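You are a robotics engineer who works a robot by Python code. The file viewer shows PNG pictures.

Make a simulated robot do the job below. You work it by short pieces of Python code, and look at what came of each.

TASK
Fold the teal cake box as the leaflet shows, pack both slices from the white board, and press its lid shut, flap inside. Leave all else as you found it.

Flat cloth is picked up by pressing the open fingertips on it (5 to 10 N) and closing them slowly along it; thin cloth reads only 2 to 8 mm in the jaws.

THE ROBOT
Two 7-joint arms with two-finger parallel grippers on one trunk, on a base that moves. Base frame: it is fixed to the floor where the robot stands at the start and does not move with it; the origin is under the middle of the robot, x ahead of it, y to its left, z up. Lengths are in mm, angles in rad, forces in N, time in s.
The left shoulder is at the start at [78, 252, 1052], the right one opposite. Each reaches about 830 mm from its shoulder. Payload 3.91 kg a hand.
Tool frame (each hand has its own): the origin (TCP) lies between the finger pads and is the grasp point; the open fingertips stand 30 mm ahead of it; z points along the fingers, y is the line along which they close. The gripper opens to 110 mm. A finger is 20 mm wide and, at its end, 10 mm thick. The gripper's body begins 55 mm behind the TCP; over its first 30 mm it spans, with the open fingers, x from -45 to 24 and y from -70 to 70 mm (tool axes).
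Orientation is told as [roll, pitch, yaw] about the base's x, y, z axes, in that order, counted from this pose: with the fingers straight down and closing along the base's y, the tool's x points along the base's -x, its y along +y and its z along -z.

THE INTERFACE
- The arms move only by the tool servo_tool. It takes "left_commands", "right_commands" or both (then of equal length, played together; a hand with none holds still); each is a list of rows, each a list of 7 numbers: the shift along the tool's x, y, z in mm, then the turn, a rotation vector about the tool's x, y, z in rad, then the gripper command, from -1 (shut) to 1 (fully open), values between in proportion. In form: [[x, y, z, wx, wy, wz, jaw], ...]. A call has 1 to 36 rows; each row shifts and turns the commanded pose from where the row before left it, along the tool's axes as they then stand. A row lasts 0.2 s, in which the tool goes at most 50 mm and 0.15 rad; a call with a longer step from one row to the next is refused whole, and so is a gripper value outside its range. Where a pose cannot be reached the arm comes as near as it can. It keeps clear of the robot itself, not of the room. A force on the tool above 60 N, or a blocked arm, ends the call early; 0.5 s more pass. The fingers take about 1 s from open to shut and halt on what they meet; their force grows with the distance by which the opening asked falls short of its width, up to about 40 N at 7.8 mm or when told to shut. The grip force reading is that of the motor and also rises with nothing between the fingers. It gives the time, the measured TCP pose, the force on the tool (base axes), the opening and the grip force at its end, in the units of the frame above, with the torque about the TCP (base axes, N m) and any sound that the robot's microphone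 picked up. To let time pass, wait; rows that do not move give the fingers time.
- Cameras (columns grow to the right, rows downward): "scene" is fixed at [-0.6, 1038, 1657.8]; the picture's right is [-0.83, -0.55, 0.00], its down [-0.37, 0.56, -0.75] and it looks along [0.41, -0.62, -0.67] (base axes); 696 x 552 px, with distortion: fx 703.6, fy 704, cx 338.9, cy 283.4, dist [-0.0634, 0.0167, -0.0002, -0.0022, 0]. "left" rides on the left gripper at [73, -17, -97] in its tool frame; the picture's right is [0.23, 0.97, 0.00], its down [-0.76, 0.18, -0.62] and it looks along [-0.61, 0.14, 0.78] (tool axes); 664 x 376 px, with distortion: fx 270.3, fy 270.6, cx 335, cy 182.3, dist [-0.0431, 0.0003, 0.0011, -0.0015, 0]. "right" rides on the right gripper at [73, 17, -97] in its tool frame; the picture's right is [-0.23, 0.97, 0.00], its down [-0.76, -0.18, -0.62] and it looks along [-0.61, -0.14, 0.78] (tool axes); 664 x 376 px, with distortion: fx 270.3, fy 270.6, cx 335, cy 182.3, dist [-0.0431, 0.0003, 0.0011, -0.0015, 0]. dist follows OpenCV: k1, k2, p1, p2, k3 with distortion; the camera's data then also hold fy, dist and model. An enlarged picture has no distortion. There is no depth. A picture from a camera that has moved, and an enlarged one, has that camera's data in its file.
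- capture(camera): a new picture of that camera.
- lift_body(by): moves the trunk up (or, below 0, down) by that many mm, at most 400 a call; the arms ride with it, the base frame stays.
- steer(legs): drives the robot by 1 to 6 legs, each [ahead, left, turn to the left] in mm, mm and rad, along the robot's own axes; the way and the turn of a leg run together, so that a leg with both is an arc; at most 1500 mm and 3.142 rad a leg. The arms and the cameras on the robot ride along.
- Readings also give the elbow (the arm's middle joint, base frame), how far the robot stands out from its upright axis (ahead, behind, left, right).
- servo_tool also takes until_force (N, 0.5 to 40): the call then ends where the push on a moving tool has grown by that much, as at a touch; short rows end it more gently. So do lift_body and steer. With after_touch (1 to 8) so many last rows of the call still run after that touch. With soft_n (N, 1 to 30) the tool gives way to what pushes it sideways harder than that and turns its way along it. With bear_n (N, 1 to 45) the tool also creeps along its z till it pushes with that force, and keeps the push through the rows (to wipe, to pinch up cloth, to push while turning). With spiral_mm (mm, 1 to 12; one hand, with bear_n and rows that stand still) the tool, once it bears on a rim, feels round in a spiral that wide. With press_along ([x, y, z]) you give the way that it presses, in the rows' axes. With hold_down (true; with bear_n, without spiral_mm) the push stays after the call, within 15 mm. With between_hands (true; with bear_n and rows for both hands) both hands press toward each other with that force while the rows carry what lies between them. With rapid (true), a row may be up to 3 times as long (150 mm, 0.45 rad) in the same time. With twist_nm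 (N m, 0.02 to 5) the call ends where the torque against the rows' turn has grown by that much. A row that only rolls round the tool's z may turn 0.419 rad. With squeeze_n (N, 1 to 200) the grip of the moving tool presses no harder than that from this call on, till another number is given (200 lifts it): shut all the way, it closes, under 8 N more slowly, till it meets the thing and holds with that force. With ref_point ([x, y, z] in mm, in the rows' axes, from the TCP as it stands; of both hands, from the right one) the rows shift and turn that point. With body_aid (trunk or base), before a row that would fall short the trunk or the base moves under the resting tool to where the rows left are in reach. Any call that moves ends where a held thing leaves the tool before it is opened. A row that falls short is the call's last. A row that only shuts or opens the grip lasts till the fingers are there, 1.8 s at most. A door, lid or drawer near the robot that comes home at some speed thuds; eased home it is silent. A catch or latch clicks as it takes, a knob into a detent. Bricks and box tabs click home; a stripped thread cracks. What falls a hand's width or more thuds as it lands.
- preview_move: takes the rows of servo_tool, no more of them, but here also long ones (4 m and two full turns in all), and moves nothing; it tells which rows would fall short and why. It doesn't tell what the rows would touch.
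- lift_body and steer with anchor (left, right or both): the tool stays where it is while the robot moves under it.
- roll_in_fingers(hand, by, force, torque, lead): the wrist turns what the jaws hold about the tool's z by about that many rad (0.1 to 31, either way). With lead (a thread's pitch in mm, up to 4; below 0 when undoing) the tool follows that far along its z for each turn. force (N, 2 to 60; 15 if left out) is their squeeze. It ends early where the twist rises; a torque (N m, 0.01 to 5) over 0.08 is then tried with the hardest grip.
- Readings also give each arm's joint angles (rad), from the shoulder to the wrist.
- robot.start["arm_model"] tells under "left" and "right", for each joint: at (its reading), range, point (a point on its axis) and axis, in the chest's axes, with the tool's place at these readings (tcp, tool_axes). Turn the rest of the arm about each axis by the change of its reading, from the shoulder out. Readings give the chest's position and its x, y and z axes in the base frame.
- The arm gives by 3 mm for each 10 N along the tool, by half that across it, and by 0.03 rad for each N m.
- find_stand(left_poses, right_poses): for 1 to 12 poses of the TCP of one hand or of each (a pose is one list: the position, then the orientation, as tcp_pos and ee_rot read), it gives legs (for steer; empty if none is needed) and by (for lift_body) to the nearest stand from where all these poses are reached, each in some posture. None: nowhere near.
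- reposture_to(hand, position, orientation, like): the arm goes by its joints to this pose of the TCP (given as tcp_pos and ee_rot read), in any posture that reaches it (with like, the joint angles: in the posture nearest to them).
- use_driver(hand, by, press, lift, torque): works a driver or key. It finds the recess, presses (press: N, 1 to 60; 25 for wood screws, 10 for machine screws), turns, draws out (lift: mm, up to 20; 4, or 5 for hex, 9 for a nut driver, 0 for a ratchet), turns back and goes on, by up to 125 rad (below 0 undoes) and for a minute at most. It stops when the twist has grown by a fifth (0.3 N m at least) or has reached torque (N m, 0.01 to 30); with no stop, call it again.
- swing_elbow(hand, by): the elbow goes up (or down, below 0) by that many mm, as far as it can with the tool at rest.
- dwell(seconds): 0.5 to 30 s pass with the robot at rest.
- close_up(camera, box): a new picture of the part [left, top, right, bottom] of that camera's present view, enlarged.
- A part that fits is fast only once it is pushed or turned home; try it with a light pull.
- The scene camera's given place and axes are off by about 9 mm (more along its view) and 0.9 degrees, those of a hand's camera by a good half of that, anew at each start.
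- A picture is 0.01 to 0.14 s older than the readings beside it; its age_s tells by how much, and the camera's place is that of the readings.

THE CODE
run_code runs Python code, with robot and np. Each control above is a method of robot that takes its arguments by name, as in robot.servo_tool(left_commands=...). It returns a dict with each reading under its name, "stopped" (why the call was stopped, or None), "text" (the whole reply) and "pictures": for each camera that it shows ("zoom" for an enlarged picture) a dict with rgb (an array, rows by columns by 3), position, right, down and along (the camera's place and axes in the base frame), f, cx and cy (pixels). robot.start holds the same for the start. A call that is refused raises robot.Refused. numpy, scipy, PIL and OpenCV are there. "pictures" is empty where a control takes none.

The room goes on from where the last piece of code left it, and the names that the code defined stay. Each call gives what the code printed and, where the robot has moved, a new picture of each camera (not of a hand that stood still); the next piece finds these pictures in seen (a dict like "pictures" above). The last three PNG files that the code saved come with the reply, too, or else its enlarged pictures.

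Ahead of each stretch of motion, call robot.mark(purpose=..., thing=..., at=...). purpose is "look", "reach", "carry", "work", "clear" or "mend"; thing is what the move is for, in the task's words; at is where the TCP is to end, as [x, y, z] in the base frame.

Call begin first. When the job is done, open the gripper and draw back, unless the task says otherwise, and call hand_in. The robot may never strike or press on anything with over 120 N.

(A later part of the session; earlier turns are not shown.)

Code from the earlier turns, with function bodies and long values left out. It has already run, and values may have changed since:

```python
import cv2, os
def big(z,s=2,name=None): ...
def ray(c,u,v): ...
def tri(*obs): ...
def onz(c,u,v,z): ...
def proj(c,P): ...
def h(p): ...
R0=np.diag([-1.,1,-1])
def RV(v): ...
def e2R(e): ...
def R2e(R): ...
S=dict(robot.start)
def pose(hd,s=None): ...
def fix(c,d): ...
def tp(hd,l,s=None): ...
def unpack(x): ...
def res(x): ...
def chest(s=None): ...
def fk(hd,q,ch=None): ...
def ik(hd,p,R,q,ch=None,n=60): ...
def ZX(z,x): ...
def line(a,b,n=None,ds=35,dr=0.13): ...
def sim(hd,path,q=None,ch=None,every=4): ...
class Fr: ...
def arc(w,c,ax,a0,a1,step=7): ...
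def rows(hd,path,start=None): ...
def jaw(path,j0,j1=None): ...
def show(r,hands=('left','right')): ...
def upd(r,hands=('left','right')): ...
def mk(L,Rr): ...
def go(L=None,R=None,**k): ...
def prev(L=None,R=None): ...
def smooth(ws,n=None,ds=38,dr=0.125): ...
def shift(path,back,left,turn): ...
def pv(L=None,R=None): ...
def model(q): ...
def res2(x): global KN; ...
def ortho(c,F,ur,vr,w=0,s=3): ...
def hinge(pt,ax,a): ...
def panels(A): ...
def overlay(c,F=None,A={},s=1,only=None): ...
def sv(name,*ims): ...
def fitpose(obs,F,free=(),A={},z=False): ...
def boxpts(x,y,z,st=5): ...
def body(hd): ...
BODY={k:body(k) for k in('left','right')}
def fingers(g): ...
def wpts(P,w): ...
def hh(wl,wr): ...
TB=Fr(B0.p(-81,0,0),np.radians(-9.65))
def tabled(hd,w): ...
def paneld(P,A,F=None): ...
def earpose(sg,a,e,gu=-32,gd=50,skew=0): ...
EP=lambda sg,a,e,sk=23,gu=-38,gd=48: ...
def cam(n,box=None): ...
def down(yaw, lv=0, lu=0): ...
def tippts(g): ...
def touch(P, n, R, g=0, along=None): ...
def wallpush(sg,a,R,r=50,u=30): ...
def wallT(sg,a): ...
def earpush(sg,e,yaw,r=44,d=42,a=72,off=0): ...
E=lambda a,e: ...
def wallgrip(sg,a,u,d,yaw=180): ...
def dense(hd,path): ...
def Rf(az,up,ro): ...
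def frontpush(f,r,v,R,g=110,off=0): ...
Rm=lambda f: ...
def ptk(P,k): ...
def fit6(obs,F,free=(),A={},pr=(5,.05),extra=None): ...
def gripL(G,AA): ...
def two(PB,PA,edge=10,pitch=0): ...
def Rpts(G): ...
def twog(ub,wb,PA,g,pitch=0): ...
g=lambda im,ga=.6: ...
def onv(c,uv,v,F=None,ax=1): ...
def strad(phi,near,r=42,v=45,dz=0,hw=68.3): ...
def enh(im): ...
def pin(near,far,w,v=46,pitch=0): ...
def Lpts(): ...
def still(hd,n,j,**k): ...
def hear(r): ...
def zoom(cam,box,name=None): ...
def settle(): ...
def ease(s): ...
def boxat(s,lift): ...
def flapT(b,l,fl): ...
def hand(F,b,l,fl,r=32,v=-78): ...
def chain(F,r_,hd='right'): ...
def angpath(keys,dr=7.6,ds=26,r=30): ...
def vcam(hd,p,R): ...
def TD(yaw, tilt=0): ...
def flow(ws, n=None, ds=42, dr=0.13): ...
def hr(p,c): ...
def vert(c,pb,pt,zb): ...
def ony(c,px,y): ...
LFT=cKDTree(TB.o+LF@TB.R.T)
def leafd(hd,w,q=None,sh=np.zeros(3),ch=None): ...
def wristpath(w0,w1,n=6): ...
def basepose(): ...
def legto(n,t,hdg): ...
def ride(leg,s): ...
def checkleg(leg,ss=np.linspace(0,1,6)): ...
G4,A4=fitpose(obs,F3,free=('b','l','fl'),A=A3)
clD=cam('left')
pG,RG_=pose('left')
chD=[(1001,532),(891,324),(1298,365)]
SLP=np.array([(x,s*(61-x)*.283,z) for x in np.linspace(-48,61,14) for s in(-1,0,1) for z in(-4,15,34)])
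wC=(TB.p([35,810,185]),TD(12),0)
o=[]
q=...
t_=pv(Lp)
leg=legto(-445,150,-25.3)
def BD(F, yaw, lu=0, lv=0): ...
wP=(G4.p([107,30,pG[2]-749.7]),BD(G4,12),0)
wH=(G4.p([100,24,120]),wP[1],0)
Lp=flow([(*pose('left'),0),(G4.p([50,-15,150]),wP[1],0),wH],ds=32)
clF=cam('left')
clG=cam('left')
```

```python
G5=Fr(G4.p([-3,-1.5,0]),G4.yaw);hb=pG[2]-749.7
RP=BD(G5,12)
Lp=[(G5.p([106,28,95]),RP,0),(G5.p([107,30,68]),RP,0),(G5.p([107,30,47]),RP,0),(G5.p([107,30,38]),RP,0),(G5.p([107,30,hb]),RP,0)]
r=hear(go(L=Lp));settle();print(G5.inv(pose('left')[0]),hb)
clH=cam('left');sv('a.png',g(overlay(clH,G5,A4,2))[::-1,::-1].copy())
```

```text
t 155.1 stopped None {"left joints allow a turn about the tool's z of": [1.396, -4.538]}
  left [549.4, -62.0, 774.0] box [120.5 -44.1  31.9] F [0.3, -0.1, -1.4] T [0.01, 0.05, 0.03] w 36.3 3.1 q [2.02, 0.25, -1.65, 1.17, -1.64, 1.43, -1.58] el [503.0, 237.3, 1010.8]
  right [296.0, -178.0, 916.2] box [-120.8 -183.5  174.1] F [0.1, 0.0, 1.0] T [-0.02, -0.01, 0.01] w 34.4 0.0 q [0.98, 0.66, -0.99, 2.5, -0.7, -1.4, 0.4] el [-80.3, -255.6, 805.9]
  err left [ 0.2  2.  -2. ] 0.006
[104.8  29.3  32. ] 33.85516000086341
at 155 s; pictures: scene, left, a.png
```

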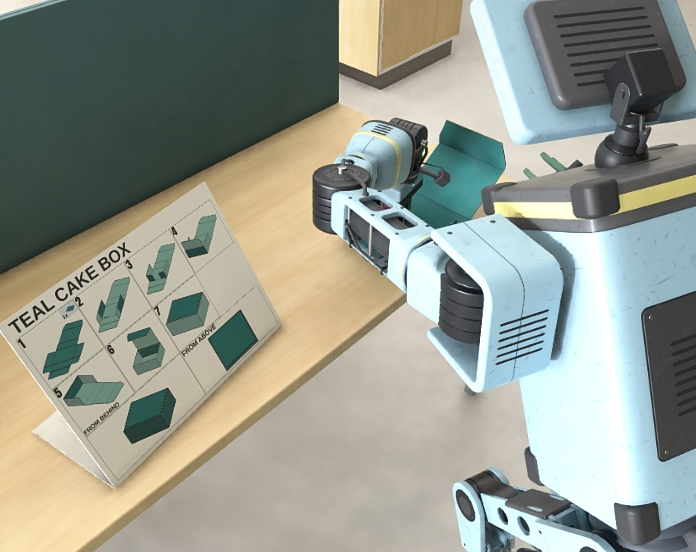

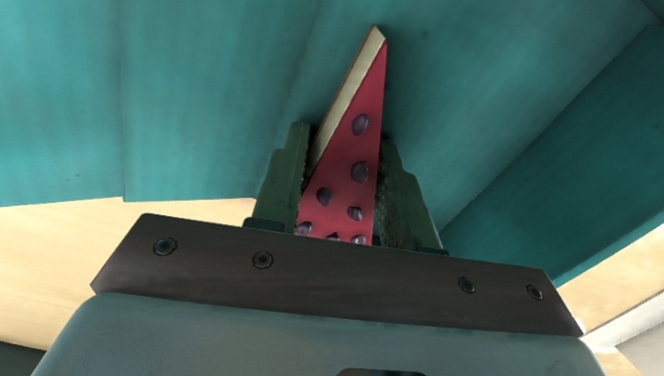

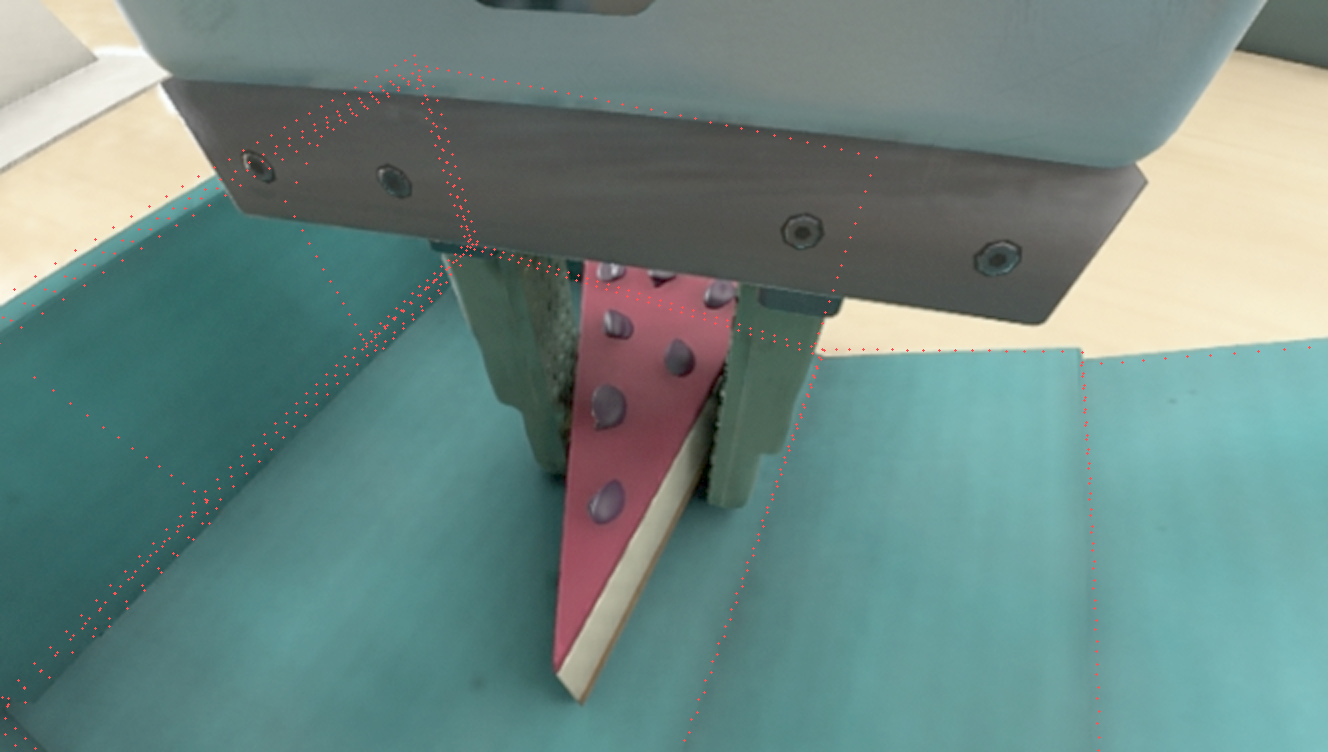

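```python
p0,R0_=pose('left');p1=p0+G5.R@[1.5,0,-1.5]
r=hear(go(L=[(p1,R0_,0),(p1,R0_,52)]));settle();print(G5.inv(pose('left')[0]))
clI=cam('left');sv('a.png',g(big(clI,2))[::-1,::-1].copy())
p0,R0_=pose('left')
wT=(TB.p([95,95,350]),TD(7),64)
Lp=flow([(p0,R0_,52),(p0+[0,0,75],R0_,52),wT]);print(pv(Lp));sim('left',Lp,every=20)
if S['left_gripper_width']>48:
    robot.mark(purpose='clear',thing='berry slice in the box',at=[float(x) for x in wT[0]])
    r=hear(go(L=Lp));settle()
    clJ=cam('left');sv('b.png',g(overlay(clJ,G5,A4,2))[::-1,::-1].copy())
    leg=legto(-297,785,-25.2);checkleg(leg,np.linspace(0,1,9))
```

```text
t 155.8 stopped None {"left joints allow a turn about the tool's z of": [1.396, -4.538]}
  left [548.9, -62.9, 772.9] box [120.1 -45.1  30.8] F [0.1, 0.3, 1.5] T [-0.06, 0.05, -0.03] w 52.3 0.1 q [2.02, 0.24, -1.65, 1.16, -1.64, 1.42, -1.59] el [505.3, 238.0, 1009.0]
  right [295.8, -178.0, 916.2] box [-121.  -183.5  174.1] F [0.3, 0.3, 0.0] T [0.01, -0.04, 0.03] w 34.4 0.0 q [0.98, 0.66, -0.99, 2.5, -0.7, -1.4, 0.4] el [-80.3, -255.6, 805.9]
  err left [0.2 0.3 0.3] 0.004
[107.7  30.   31.6]
every row is in reach
0 [549. -65. 814.] q 2.08 0.25 -1.62 1.19 -1.61 1.48 -1.58 el [ 509.  241. 1030.] wr [ 549.  -64. 1004.] 
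8 [ 526.   75. 1088.] q 2.50 0.59 -1.39 1.56 -1.26 1.94 -1.53 el [ 523.  360. 1159.] wr [ 526.   76. 1279.] 
t 158.1 stopped None {"left joints allow a turn about the tool's z of": [1.396, -4.712]}
  left [527.4, 73.9, 1089.5] box [ 85.8  89.1 347.4] F [-0.7, 0.5, -0.7] T [-0.01, 0.01, -0.01] w 62.3 0.1 q [2.61, 0.59, -1.55, 1.55, -1.18, 1.85, -1.57] el [514.5, 366.4, 1184.4]
  right [295.7, -178.0, 915.7] box [-121.1 -183.5  173.6] F [-0.3, -0.8, -0.3] T [-0.02, 0.0, -0.01] w 34.4 0.0 q [0.98, 0.66, -0.99, 2.5, -0.7, -1.4, 0.4] el [-81.2, -253.9, 803.6]
  err left [ 1.3 -1.6  1. ] 0.007
0.0 left [ 96.  94. 353.] (283, 227) 251 right [ -88. -195.  177.] (528, 559) 88
0.1 left [115. 173. 353.] (214, 204) 258 right [ -70. -116.  177.] (453, 491) 110
0.2 left [133. 252. 353.] (153, 183) 288 right [-51. -37. 177.] (380, 427) 90
0.4 left [152. 331. 353.] (117, 163) 334 right [-32.  42. 177.] (311, 369) 84
0.5 left [171. 410. 353.] (92, 147) 391 right [-13. 121. 177.] (248, 319) 94
0.6 left [190. 489. 353.] (71, 134) 455 right [  6. 200. 177.] (198, 282) 148
0.8 left [209. 567. 353.] (59, 139) 522 right [ 24. 278. 177.] (142, 254) 207
0.9 left [228. 646. 353.] (58, 160) 593 right [ 43. 357. 177.] (107, 228) 276
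1.0 left [246. 725. 353.] (64, 185) 666 right [ 62. 436. 177.] (80, 201) 350
at 158 s; pictures: scene, left, a.png, b.png
```

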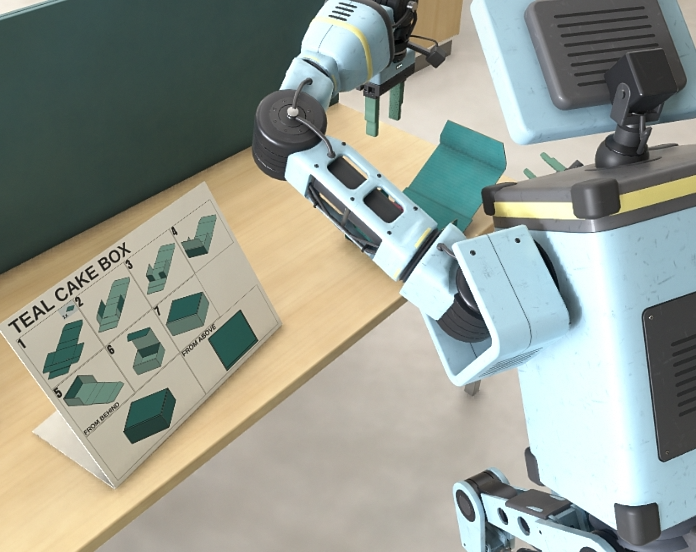

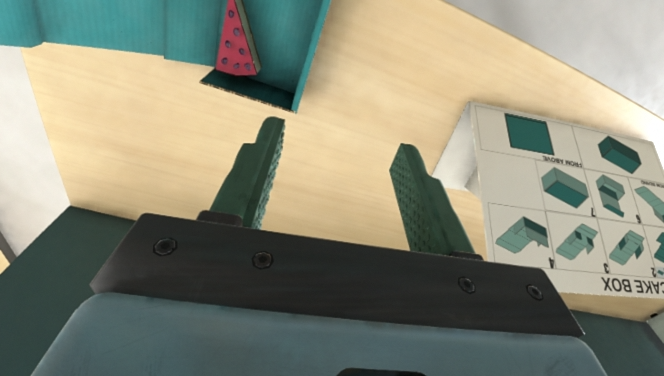

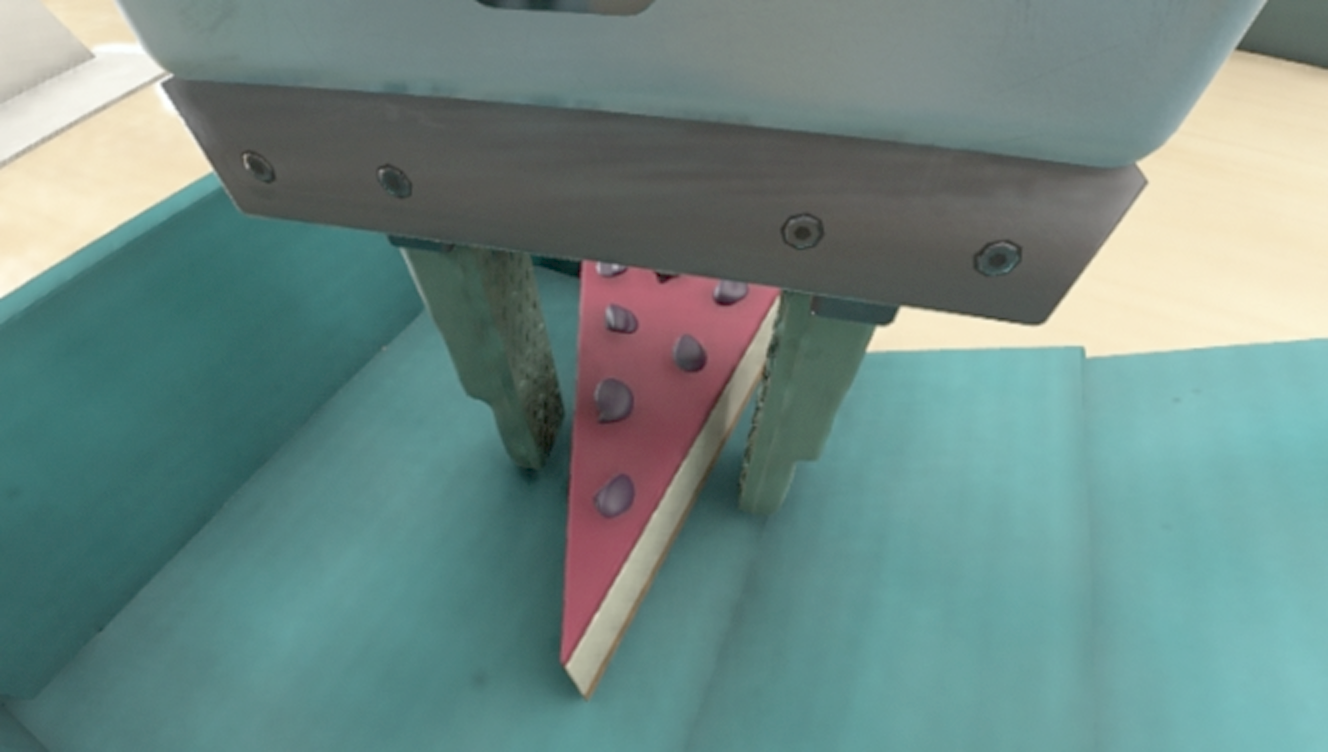

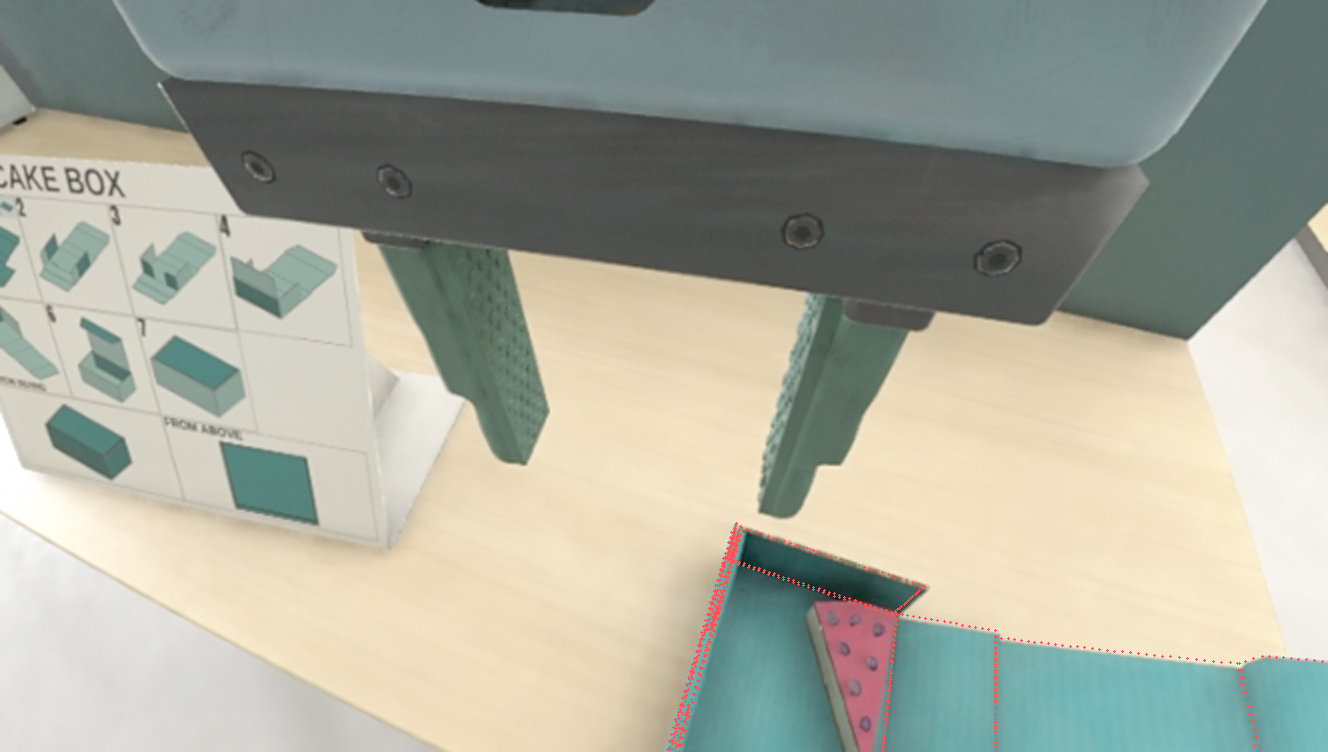

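```python
print('berry in box',[G5.inv(onz(clJ,*hr(p,clJ),779.3)).round(1).tolist() for p in[(814,603),(898,613)]],G5.inv(onz(clI,*hr((560,661),clI),779.3)))
pc=TB.p([471,912,0]);pc[2]=783.5
robot.mark(purpose='reach',thing='chocolate slice on the white board',at=[float(x) for x in pc])
r=hear(upd(robot.steer(legs=[leg])));settle()
print(TB.inv(basepose()[0]),np.degrees(basepose()[1]-TB.yaw),TB.inv(pose('left')[0]))
w2=(TB.p([468,912,95]),TD(6.4),62)
Lp=flow([(*pose('left'),62),(TB.p([370,860,295]),TD(6.4),62),w2],ds=40)
q=S['left_joint angles'];o=[]
for w in Lp: q=ik('left',w[0],w[1],q)[0];o.append(leafd('left',w,q))
t_=pv(Lp+[(pc,TD(6.4),62)]);print(o,t_)
if min(min(x) for x in o)>40 and t_.startswith('every'):
    r=hear(go(L=Lp));settle()
    clK=cam('left');sv('a.png',g(big(clK,2))[::-1,::-1].copy())
```

```text
berry in box [[70.5, 64.9, 37.2], [130.2, 77.9, 37.2]] [120.9 -27.8  37.2]
t 164.1 stopped None {}
  left [778.8, 673.0, 1089.7] box [279.7 709.2 347.6] F [0.7, 0.4, 0.7] T [0.02, -0.05, 0.0] w 62.3 0.0 q [2.61, 0.59, -1.55, 1.55, -1.18, 1.85, -1.57] el [762.7, 962.1, 1183.6]
  right [551.0, 419.6, 916.0] box [ 76.8 435.5 173.9] F [0.7, -0.3, -0.1] T [0.03, 0.0, 0.02] w 34.4 0.1 q [0.98, 0.66, -0.99, 2.5, -0.7, -1.4, 0.4] el [171.5, 342.8, 803.9]
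[-299.1  774.5 -738.5] -25.071242384927885 [243.2 726.4 349.8]
[(75, 190), (95, 195), (117, 200), (142, 205), (144, 208), (145, 208), (149, 206), (157, 202), (171, 198), (184, 194), (199, 189)] every row is in reach
t 166.7 stopped None {"left joints allow a turn about the tool's z of": [0.524, -5.411]}
  left [1031.4, 821.2, 833.2] box [517.3 880.5  91.1] F [-0.5, 0.1, -0.2] T [0.02, -0.01, -0.03] w 62.3 0.0 q [2.15, 0.78, -1.69, 0.95, -1.5, 1.48, -2.43] el [794.5, 1009.3, 1048.5]
  right [551.4, 420.1, 916.2] box [ 77.1 436.  174.1] F [1.0, -0.1, -0.3] T [0.03, 0.0, -0.02] w 34.4 0.2 q [0.98, 0.66, -0.99, 2.5, -0.7, -1.4, 0.39] el [171.5, 342.8, 803.9]
  err left [ 0.6  2.8 -0.3] 0.006
at 167 s; pictures: scene, right, left, a.png
```

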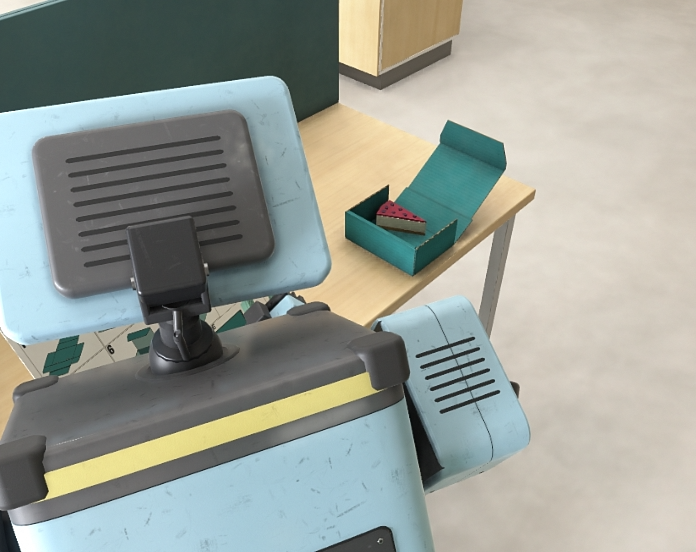

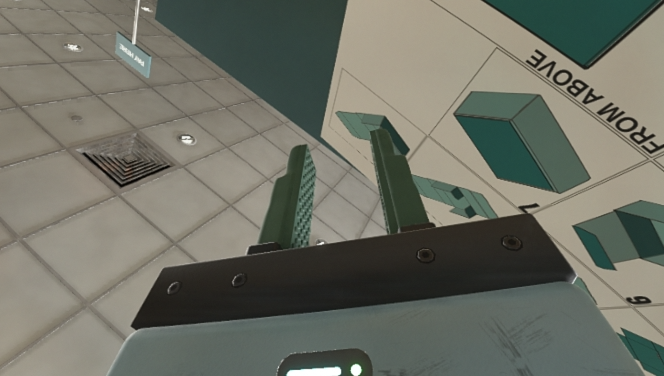

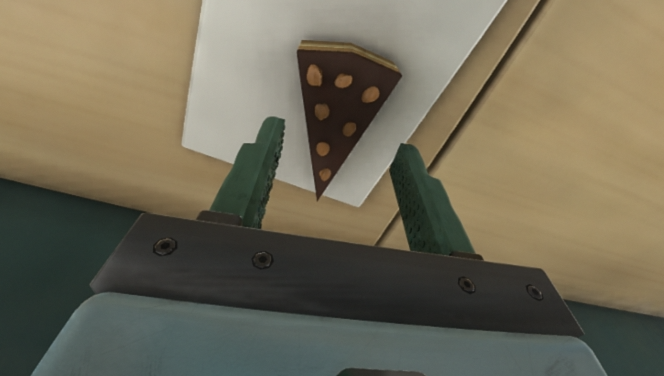

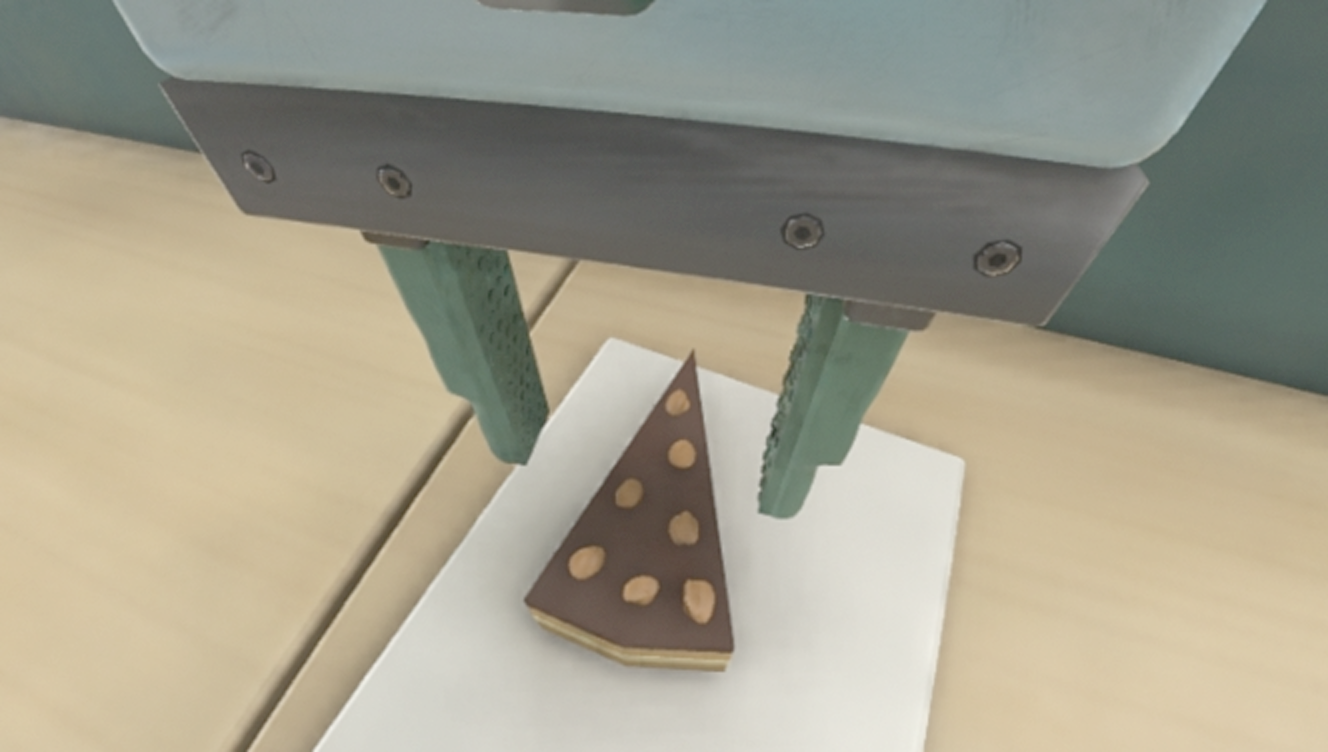

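```python
chK=[(735,651),(524,600),(694,348)]
Qc=[]
for a,b in zip(chD,chK):
    p,e=tri((clD,*hr(a,clD)),(clK,*hr(b,clK)));print(TB.inv(p),p[2],e)
Qc=np.array([onz(clK,*hr(x,clK),776.5) for x in chK]);axc=(Qc[0]+Qc[1])/2-Qc[2];axc/=np.linalg.norm(axc)
print(TB.inv(Qc),np.linalg.norm(Qc[:2]-Qc[2],axis=1),np.linalg.norm(Qc[0]-Qc[1]),np.degrees(np.arctan2(-axc[1],-axc[0])-TB.yaw),TB.inv(Qc[2]+axc*62),TB.inv(pose('left')[0]))
csB=cam('scene',[335,165,475,285]);sv('a.png',g(big(csB,2)));sv('b.png',overlay(csB,G5,A4,2))
```

```text
[434.4 878.4  39.6] 778.1341344205076 [0.5571574025520636, 0.5571574025520261]
[427.9 936.9  41.1] 779.567666526773 [0.2944633849155586, 0.2944633849154907]
[533.3 919.3  41.3] 779.7795781668273 [0.37789459294916383, 0.3778945929490924]
[[435.2 877.9  38. ]
 [428.7 937.7  38. ]
 [536.6 919.7  38. ]] [109.6 109.3] 60.146946338375955 6.4844718617223505 [475.  912.7  38. ] [468.1 915.   95.8]
at 167 s; pictures: a.png, b.png
```

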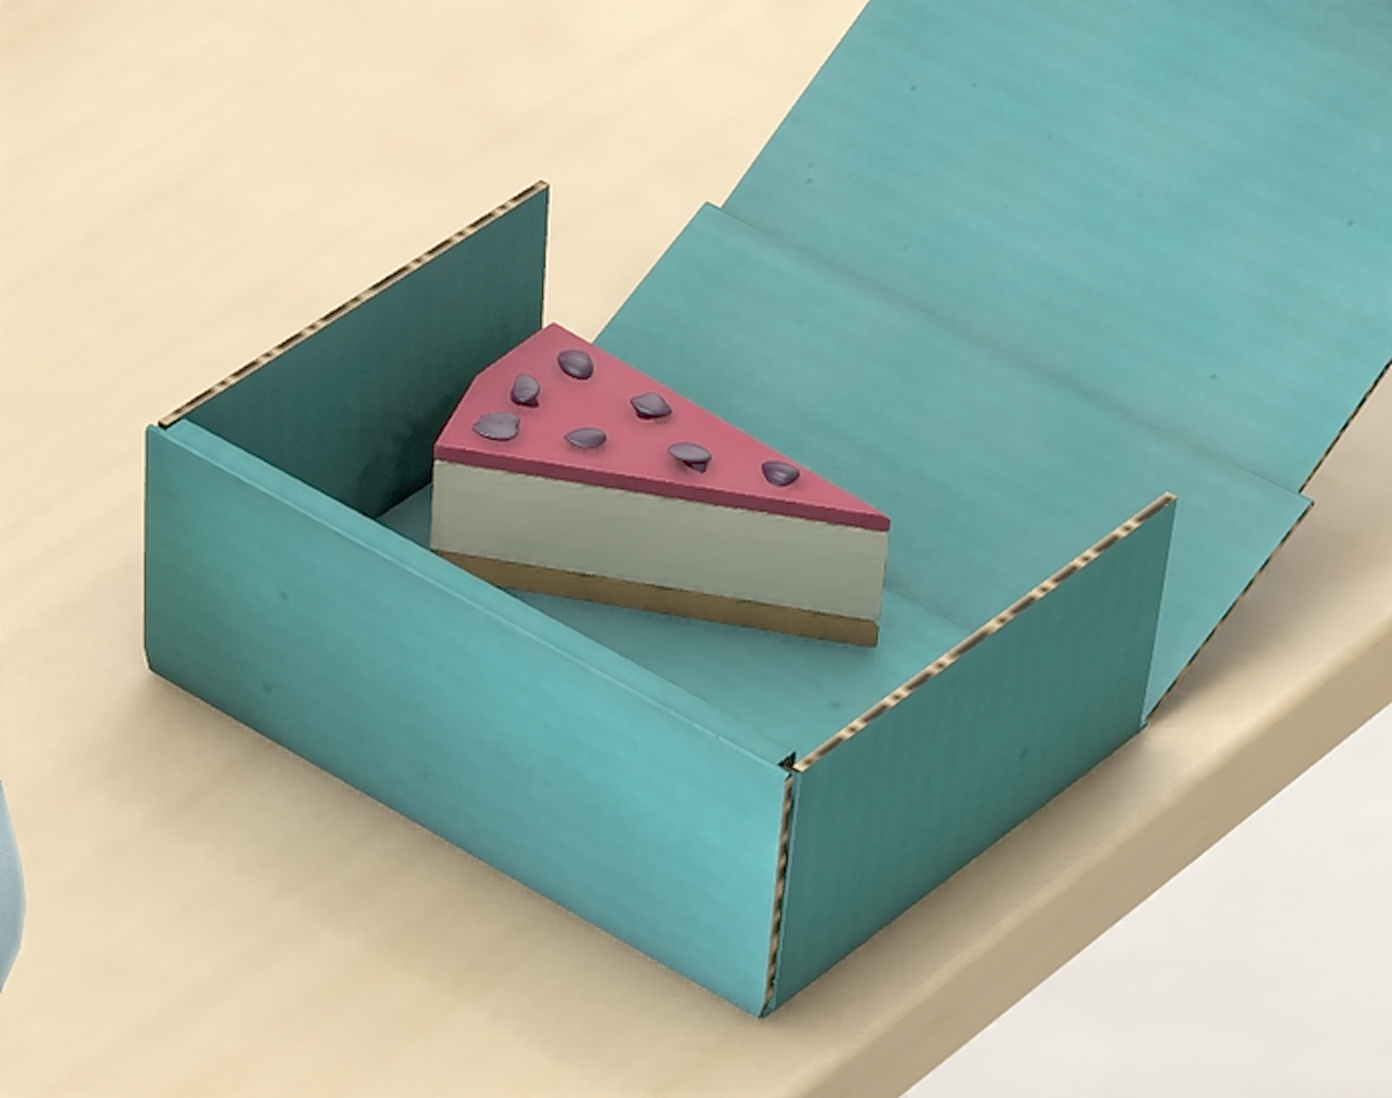

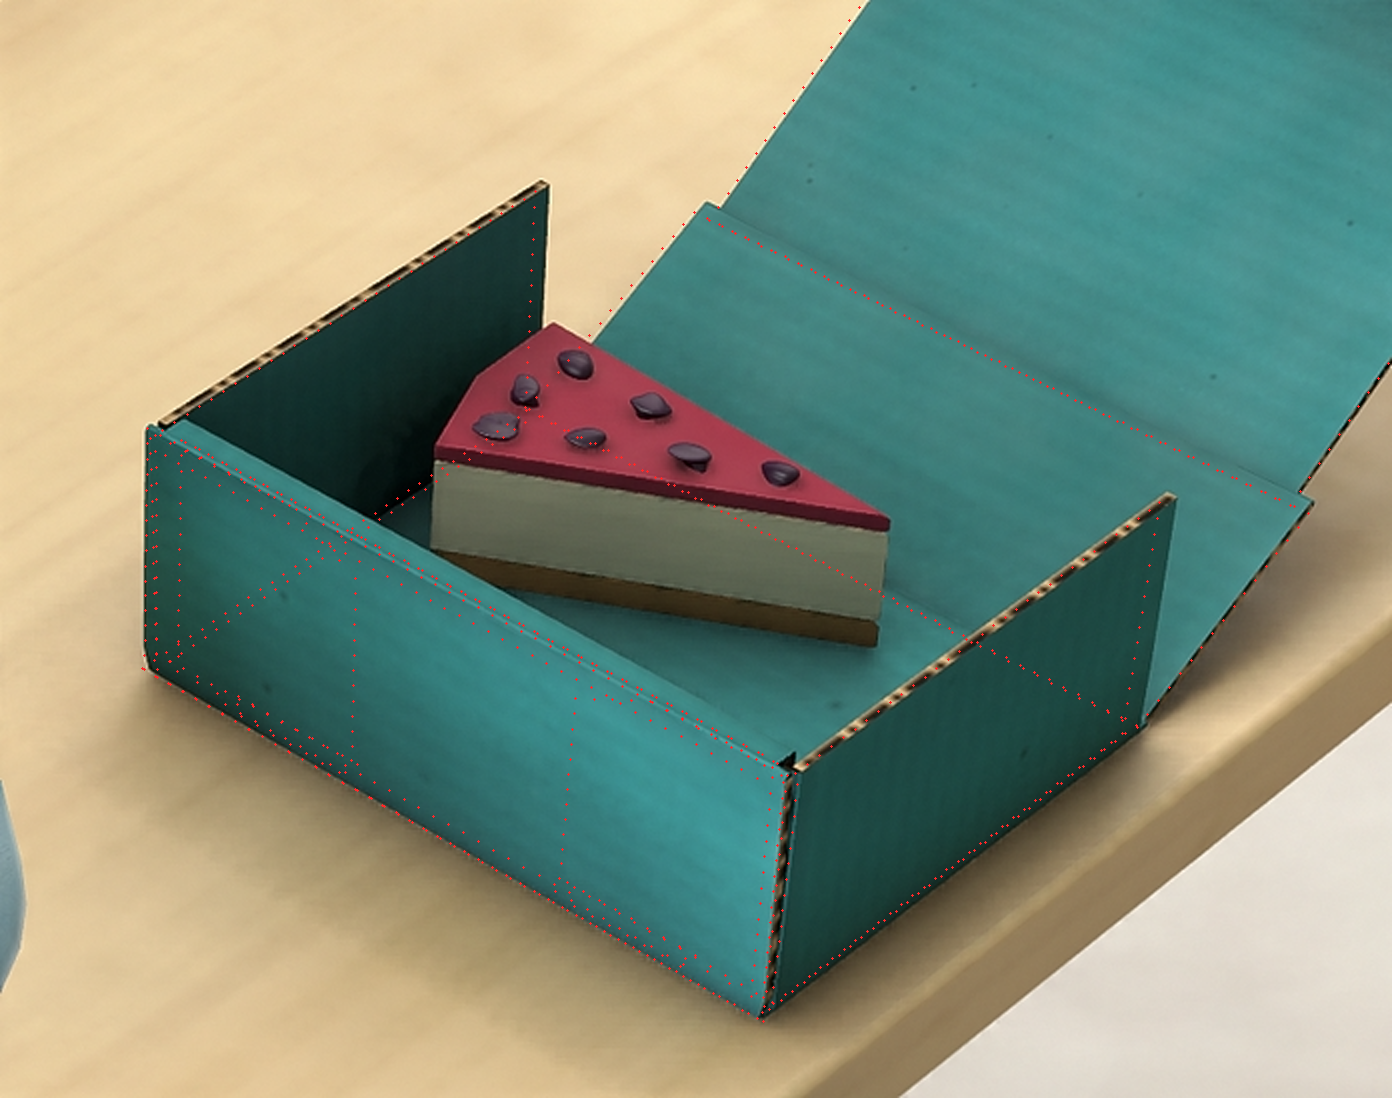

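```python
pc=TB.p([472,912.3,0]);pc[2]=786.3;Rgc=TD(6.5)
Lp=jaw(line(pose('left'),(pc,Rgc),n=3),62,56)+[(pc,Rgc,0),(pc,Rgc,0)]
r=hear(go(L=Lp,squeeze_n=3));settle();pGc,RGc=pose('left');print(TB.inv(pGc),pGc)
clL=cam('left');sv('a.png',g(big(clL,2))[::-1,::-1].copy())
if 33<S['left_gripper_width']<44:
    robot.mark(purpose='carry',thing='chocolate slice into the teal cake box',at=[float(x) for x in G5.p([58,-28,33])])
    r=hear(go(L=[(pGc+[0,0,d],RGc,0) for d in(3,12,30)]));settle()
    clM=cam('left');sv('b.png',g(big(clM,2))[::-1,::-1].copy())
```

```text
t 169.2 stopped None {'left_mean force': [0.0, 0.39, -0.26], 'right_mean force': [-0.09, -0.35, 0.06], "left joints allow a turn about the tool's z of": [0.524, -5.411]}
  left [1034.8, 816.5, 785.8] box [521.1 876.2  43.7] F [-0.5, 0.0, 0.6] T [0.02, -0.05, 0.01] w 38.2 6.0 q [2.06, 0.75, -1.69, 0.9, -1.51, 1.4, -2.46] el [792.5, 1003.2, 1027.3]
  right [551.3, 420.0, 916.1] box [ 77.  435.9 174. ] F [-0.1, -0.5, -0.7] T [0.0, -0.01, -0.02] w 34.4 0.0 q [0.98, 0.66, -0.99, 2.5, -0.7, -1.4, 0.4] el [171.5, 342.8, 803.9]
  err left [ 0.1 -1.5 -0.5] 0.011
[472.3 910.8  48.4] [1034.8  816.5  786.9]
t 170.1 stopped None {"left joints allow a turn about the tool's z of": [0.524, -5.411]}
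  left [1035.1, 813.6, 816.6] box [521.7 873.3  74.5] F [-1.4, -0.6, -0.5] T [-0.01, -0.01, 0.03] w 37.2 1.9 q [2.11, 0.76, -1.68, 0.92, -1.51, 1.45, -2.45] el [792.1, 1004.2, 1036.4]
  right [551.3, 420.0, 916.1] box [ 77.  435.9 174. ] F [0.1, 0.0, -0.6] T [-0.02, 0.01, 0.0] w 34.4 0.1 q [0.98, 0.66, -0.99, 2.5, -0.7, -1.4, 0.4] el [171.5, 342.8, 803.9]
  err left [ 0.3 -2.9 -0.3] 0.002
at 170 s; pictures: scene, left, a.png, b.png
```

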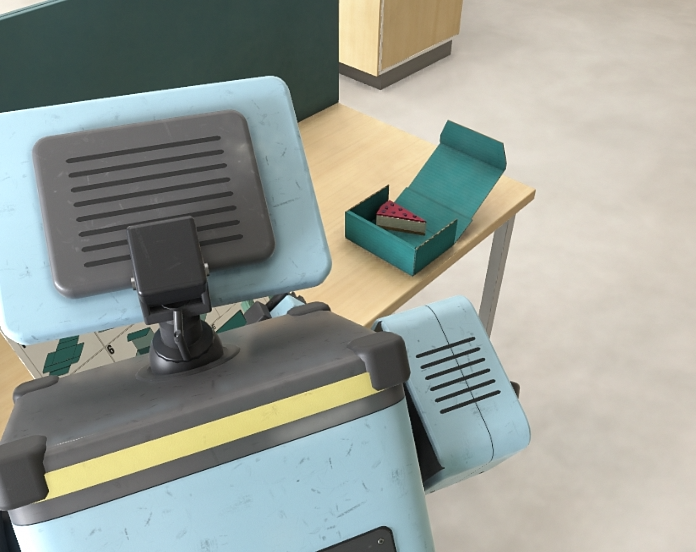

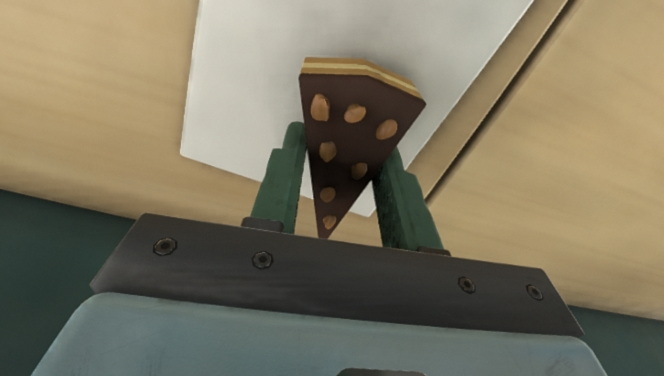

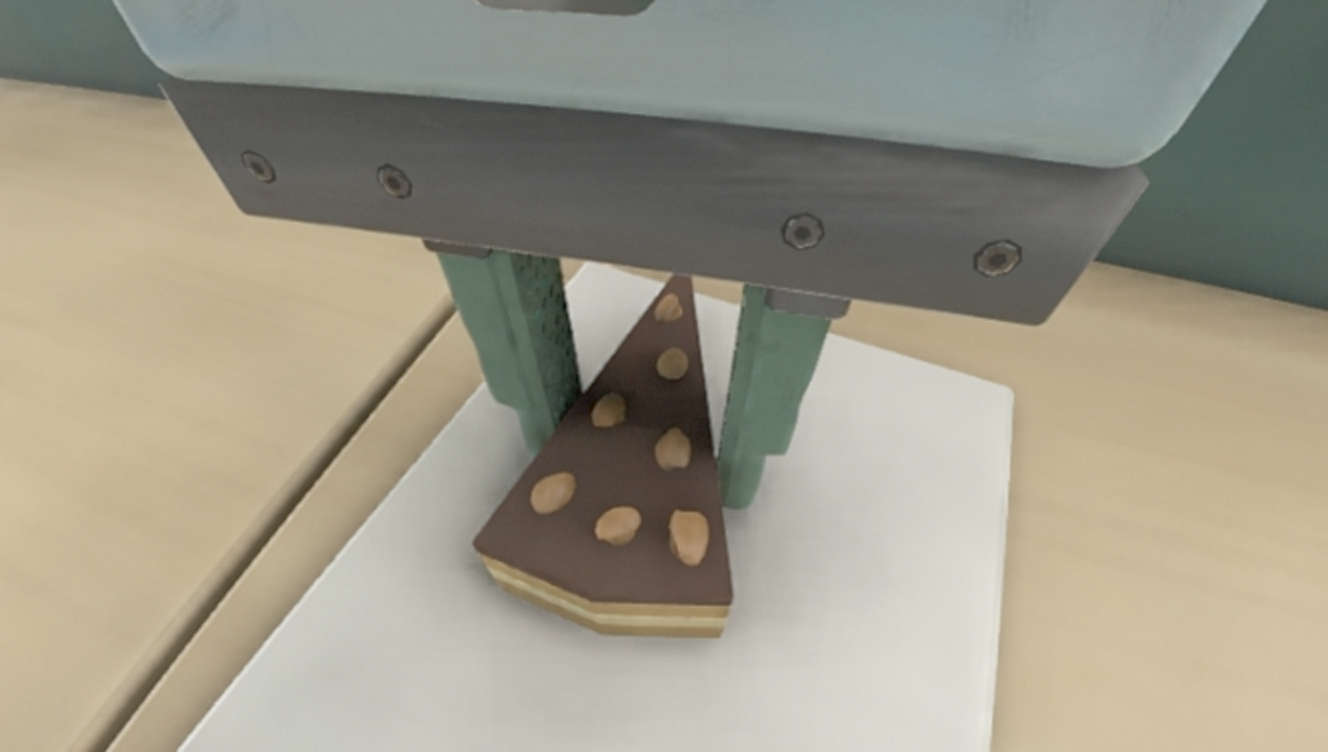

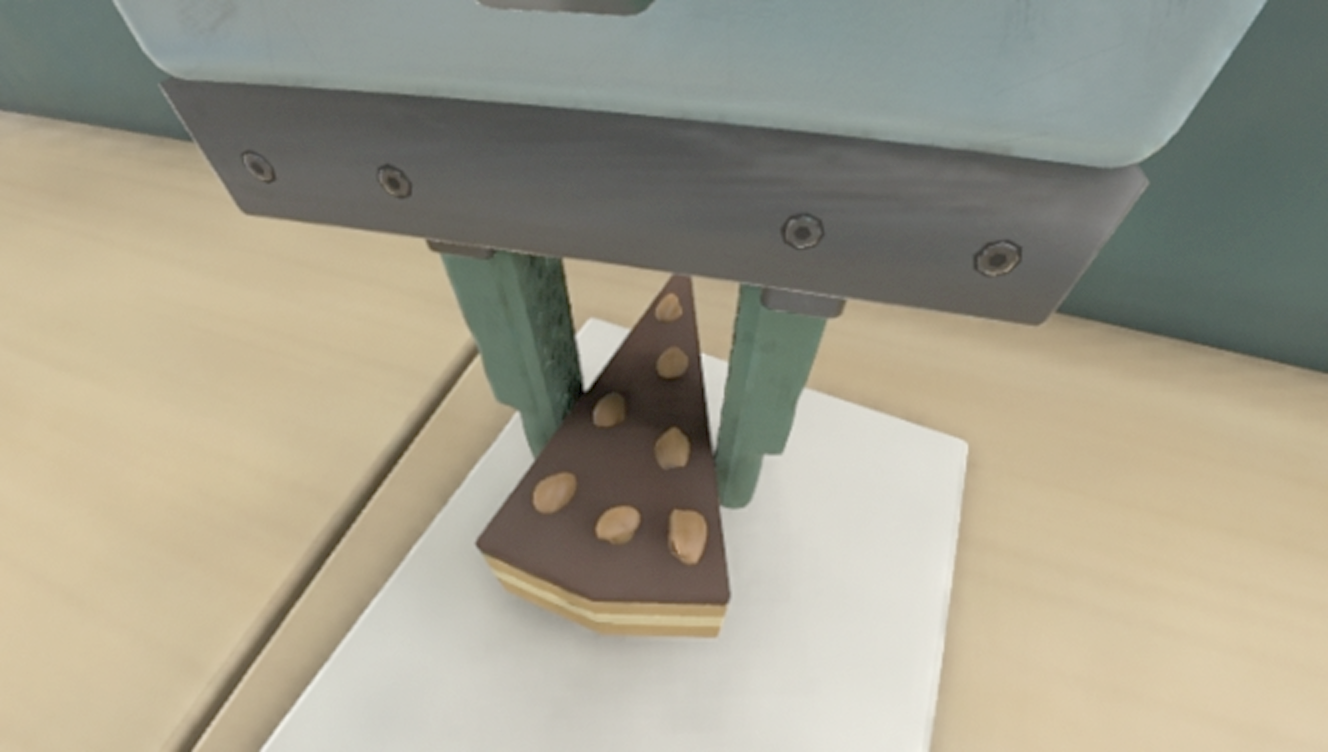

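```python
KE=[(23.4,9.5,57.8),(62,18,92),(84,42,108),(90,60,113),(90,68,111),(90,75.5,102)]
APc=angpath(KE,r=20);pathR=[(*hand(G5,*a,r=20,v=-78),2.7) for a in APc];print(len(APc))
for st_ in[(-445,150,-25),(-460,90,-25)]:
    leg=legto(*st_);Rz,t=ride(leg,1);cp,cR=chest();ch=(Rz@cp+t,Rz@cR)
    p,R=pose('right');w0=(Rz@p+t,Rz@R,34)
    pre=flow([w0,(*hand(G5,*KE[0],r=20,v=-140),30),(*hand(G5,*KE[0],r=20,v=-78),20)])
    print(st_);sim('right',pre+pathR,ch=ch,every=5)
w0=(*pose('left'),0);wC=(TB.p([300,800,352]),TD(11.4),0)
Lp=flow([w0,(TB.p([430,895,230]),TD(9),0),wC],ds=34,dr=.1)
q=S['left_joint angles'];o=[];SLPc=SLP*[-1,1,1]
for w in Lp: q=ik('left',w[0],w[1],q)[0];o.append((*leafd('left',(w[0],w[1],37),q),round(LFT.query(wpts(SLPc,w))[0].min())))
print(o,pv(Lp))
```

```text
25
(-445, 150, -25)
0 [ 303. -185.  901.] q 0.94 0.74 -0.94 2.48 -0.64 -1.27 0.56 el [ -99. -260.  813.] wr [140. -87. 904.] 
5 [ 338. -235.  861.] q 0.85 0.89 -0.72 2.22 -0.48 -0.57 1.23 el [-144. -276.  841.] wr [ 153. -195.  863.] 
10 [ 411. -220.  892.] q 1.22 0.79 -0.99 2.09 -0.39 -0.66 0.91 el [ -60. -300.  860.] wr [ 224. -186.  892.] 
15 [ 423. -157.  927.] q 1.49 0.72 -1.26 2.19 -0.37 -0.94 0.35 el [  -5. -313.  894.] wr [ 236. -123.  927.] 
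20 [436. -85. 936.] q 1.69 0.54 -1.50 2.21 -0.38 -1.21 -0.21 el [  67. -300.  920.] wr [249. -51. 936.] 
25 [448. -14. 914.] q 1.82 0.31 -1.74 2.12 -0.41 -1.43 -0.69 el [ 138. -262.  943.] wr [262.  20. 914.] 
30 [457.  35. 863.] q 1.91 0.10 -1.97 1.98 -0.40 -1.56 -1.11 el [ 189. -212.  960.] wr [271.  69. 863.] 
32 [460.  50. 823.] q 1.87 0.02 -2.06 1.87 -0.44 -1.58 -1.16 el [ 198. -189.  945.] wr [273.  84. 823.] 
(-460, 90, -25)
0 [ 279. -229.  901.] q 0.94 0.71 -0.96 2.49 -0.67 -1.30 0.53 el [-116. -309.  805.] wr [ 116. -131.  904.] 
5 [ 336. -238.  861.] q 0.90 0.74 -0.82 2.25 -0.50 -0.71 1.11 el [-132. -313.  810.] wr [ 150. -198.  863.] 
10 [ 411. -220.  892.] q 1.23 0.62 -1.03 2.09 -0.41 -0.79 0.82 el [ -42. -331.  834.] wr [ 224. -186.  892.] 
15 [ 423. -157.  927.] q 1.49 0.53 -1.29 2.15 -0.39 -1.07 0.28 el [  22. -339.  873.] wr [ 236. -123.  927.] 
20 [436. -85. 936.] q 1.69 0.34 -1.52 2.12 -0.39 -1.32 -0.24 el [  95. -317.  910.] wr [249. -51. 936.] 
25 [448. -14. 914.] q 1.84 0.12 -1.75 1.99 -0.37 -1.50 -0.68 el [ 158. -269.  944.] wr [262.  20. 914.] 
30 [457.  35. 863.] q 1.92 -0.10 -1.98 1.82 -0.32 -1.59 -1.08 el [ 198. -213.  966.] wr [271.  69. 863.] 
32 [460.  50. 823.] q 1.88 -0.17 -2.08 1.71 -0.34 -1.60 -1.13 el [ 203. -188.  951.] wr [273.  84. 823.] 
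[(195, 189, 286), (186, 194, 265), (176, 199, 243), (167, 204, 222), (160, 209, 202), (155, 211, 181), (153, 212, 159), (153, 211, 134), (150, 210, 112), (129, 208, 93), (110, 207, 77)] every row is in reach
at 170 s; pictures: scene
```

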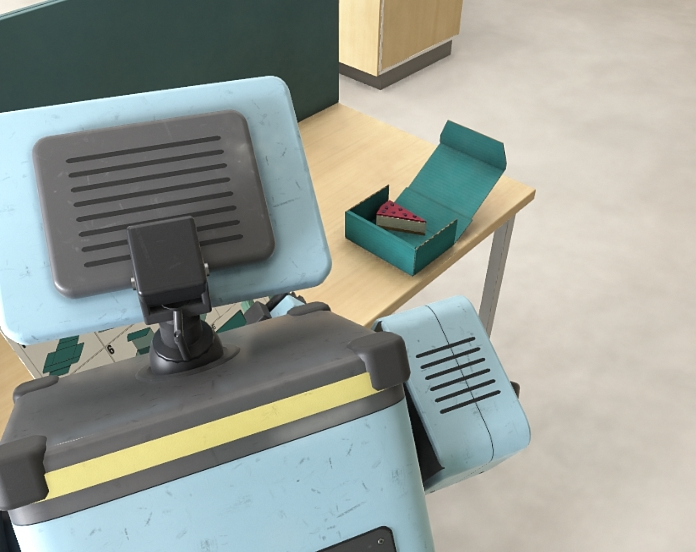

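```python
r=hear(go(L=Lp));settle()
leg=legto(-455,120,-25);checkleg(leg,np.linspace(0,1,7))
dmin=min(LFT.query(wpts(SLPc,pose('left'))@ride(leg,s)[0].T+ride(leg,s)[1])[0].min() for s in np.linspace(0,1,41));print(dmin)
clN=cam('left');df=np.abs(cv2.cvtColor(clN['rgb'],cv2.COLOR_RGB2GRAY).astype(float)[60:230,310:400]).astype(np.float32)
ref=cv2.cvtColor(clM['rgb'],cv2.COLOR_RGB2GRAY).astype(np.float32)[88:142,308:400];cur=cv2.cvtColor(clN['rgb'],cv2.COLOR_RGB2GRAY).astype(np.float32)[73:157,293:415]
m=cv2.matchTemplate(cur,ref,cv2.TM_CCOEFF_NORMED);sh=np.array(np.unravel_index(m.argmax(),m.shape))-15;print('slip px',sh,m.max())
if dmin>40 and abs(sh).max()<=3 and S['left_gripper_width']>33:
    r=hear(upd(robot.steer(legs=[leg])));settle()
    print(TB.inv(basepose()[0]),np.degrees(basepose()[1]-TB.yaw),TB.inv(pose('left')[0]))
    RP=BD(G5,12);Lp=flow([(*pose('left'),0),(G5.p([35,-15,200]),RP,0),(G5.p([61,-27,115]),RP,0)],ds=34);print(pv(Lp))
    r=hear(go(L=Lp));settle();print(G5.inv(pose('left')[0]))
    clO=cam('left');sv('a.png',g(overlay(clO,G5,A4,2))[::-1,::-1].copy())
```

```text
t 172.8 stopped None {"left joints allow a turn about the tool's z of": [1.222, -4.712]}
  left [846.8, 733.9, 1091.7] box [341.7 776.2 349.6] F [-0.4, 0.0, -0.7] T [0.01, 0.0, 0.0] w 37.2 2.6 q [2.6, 0.73, -1.56, 1.48, -1.25, 1.92, -1.7] el [770.1, 1013.5, 1168.2]
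  right [551.4, 420.0, 916.0] box [ 77.1 435.9 173.9] F [0.5, 0.4, 0.8] T [-0.01, 0.0, 0.01] w 34.4 0.0 q [0.99, 0.66, -0.99, 2.5, -0.7, -1.4, 0.39] el [174.1, 344.9, 803.6]
  err left [ 0.4 -2.2  1.2] 0.005
0.0 left [301. 799. 353.] (111, 207) 744 right [ 61. 437. 176.] (81, 202) 351
0.2 left [274. 690. 353.] (77, 159) 646 right [ 35. 328. 176.] (118, 239) 250
0.3 left [248. 581. 353.] (59, 129) 546 right [  9. 219. 176.] (185, 275) 161
0.5 left [222. 472. 353.] (59, 136) 451 right [-17. 110. 176.] (257, 327) 89
0.7 left [196. 363. 353.] (80, 162) 365 right [-43.   1. 176.] (347, 400) 87
0.8 left [170. 254. 353.] (133, 191) 296 right [ -69. -108.  176.] (446, 486) 106
1.0 left [145. 145. 353.] (230, 224) 255 right [ -95. -217.  176.] (549, 581) 84
53.87069881182974
slip px [1 0] 0.91643196
t 179.1 stopped None {}
  left [584.6, 112.8, 1090.7] box [139.1 133.2 348.6] F [-0.1, -0.4, -0.5] T [0.0, 0.0, -0.02] w 37.2 2.9 q [2.6, 0.74, -1.56, 1.48, -1.25, 1.92, -1.71] el [507.5, 387.0, 1170.3]
  right [286.5, -200.1, 916.9] box [-128.2 -206.4  174.8] F [0.3, 0.3, -0.9] T [0.03, 0.01, 0.01] w 34.4 0.1 q [0.99, 0.66, -0.99, 2.5, -0.7, -1.4, 0.39] el [-89.0, -279.8, 803.6]
[-455.6  125.1 -738.5] -25.071242384927885 [144.8 142.4 352.2]
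every row is in reach
t 181.4 stopped None {"left joints allow a turn about the tool's z of": [1.571, -4.363]}
  left [502.1, -10.2, 858.4] box [ 68.5   3.  116.3] F [0.6, 0.6, -1.2] T [-0.03, 0.01, -0.02] w 37.2 2.5 q [2.25, 0.5, -1.72, 1.64, -1.48, 1.47, -1.37] el [525.5, 297.5, 1076.6]
  right [286.3, -200.4, 917.1] box [-128.4 -206.7  175. ] F [-0.5, 0.4, 0.3] T [-0.01, 0.01, 0.04] w 34.4 0.0 q [0.99, 0.66, -0.99, 2.5, -0.7, -1.4, 0.39] el [-89.9, -275.5, 801.7]
  err left [ 0.8 -1.6  1.3] 0.007
[ 62.4 -26.6 116.2]
at 181 s; pictures: scene, right, left, a.png
```

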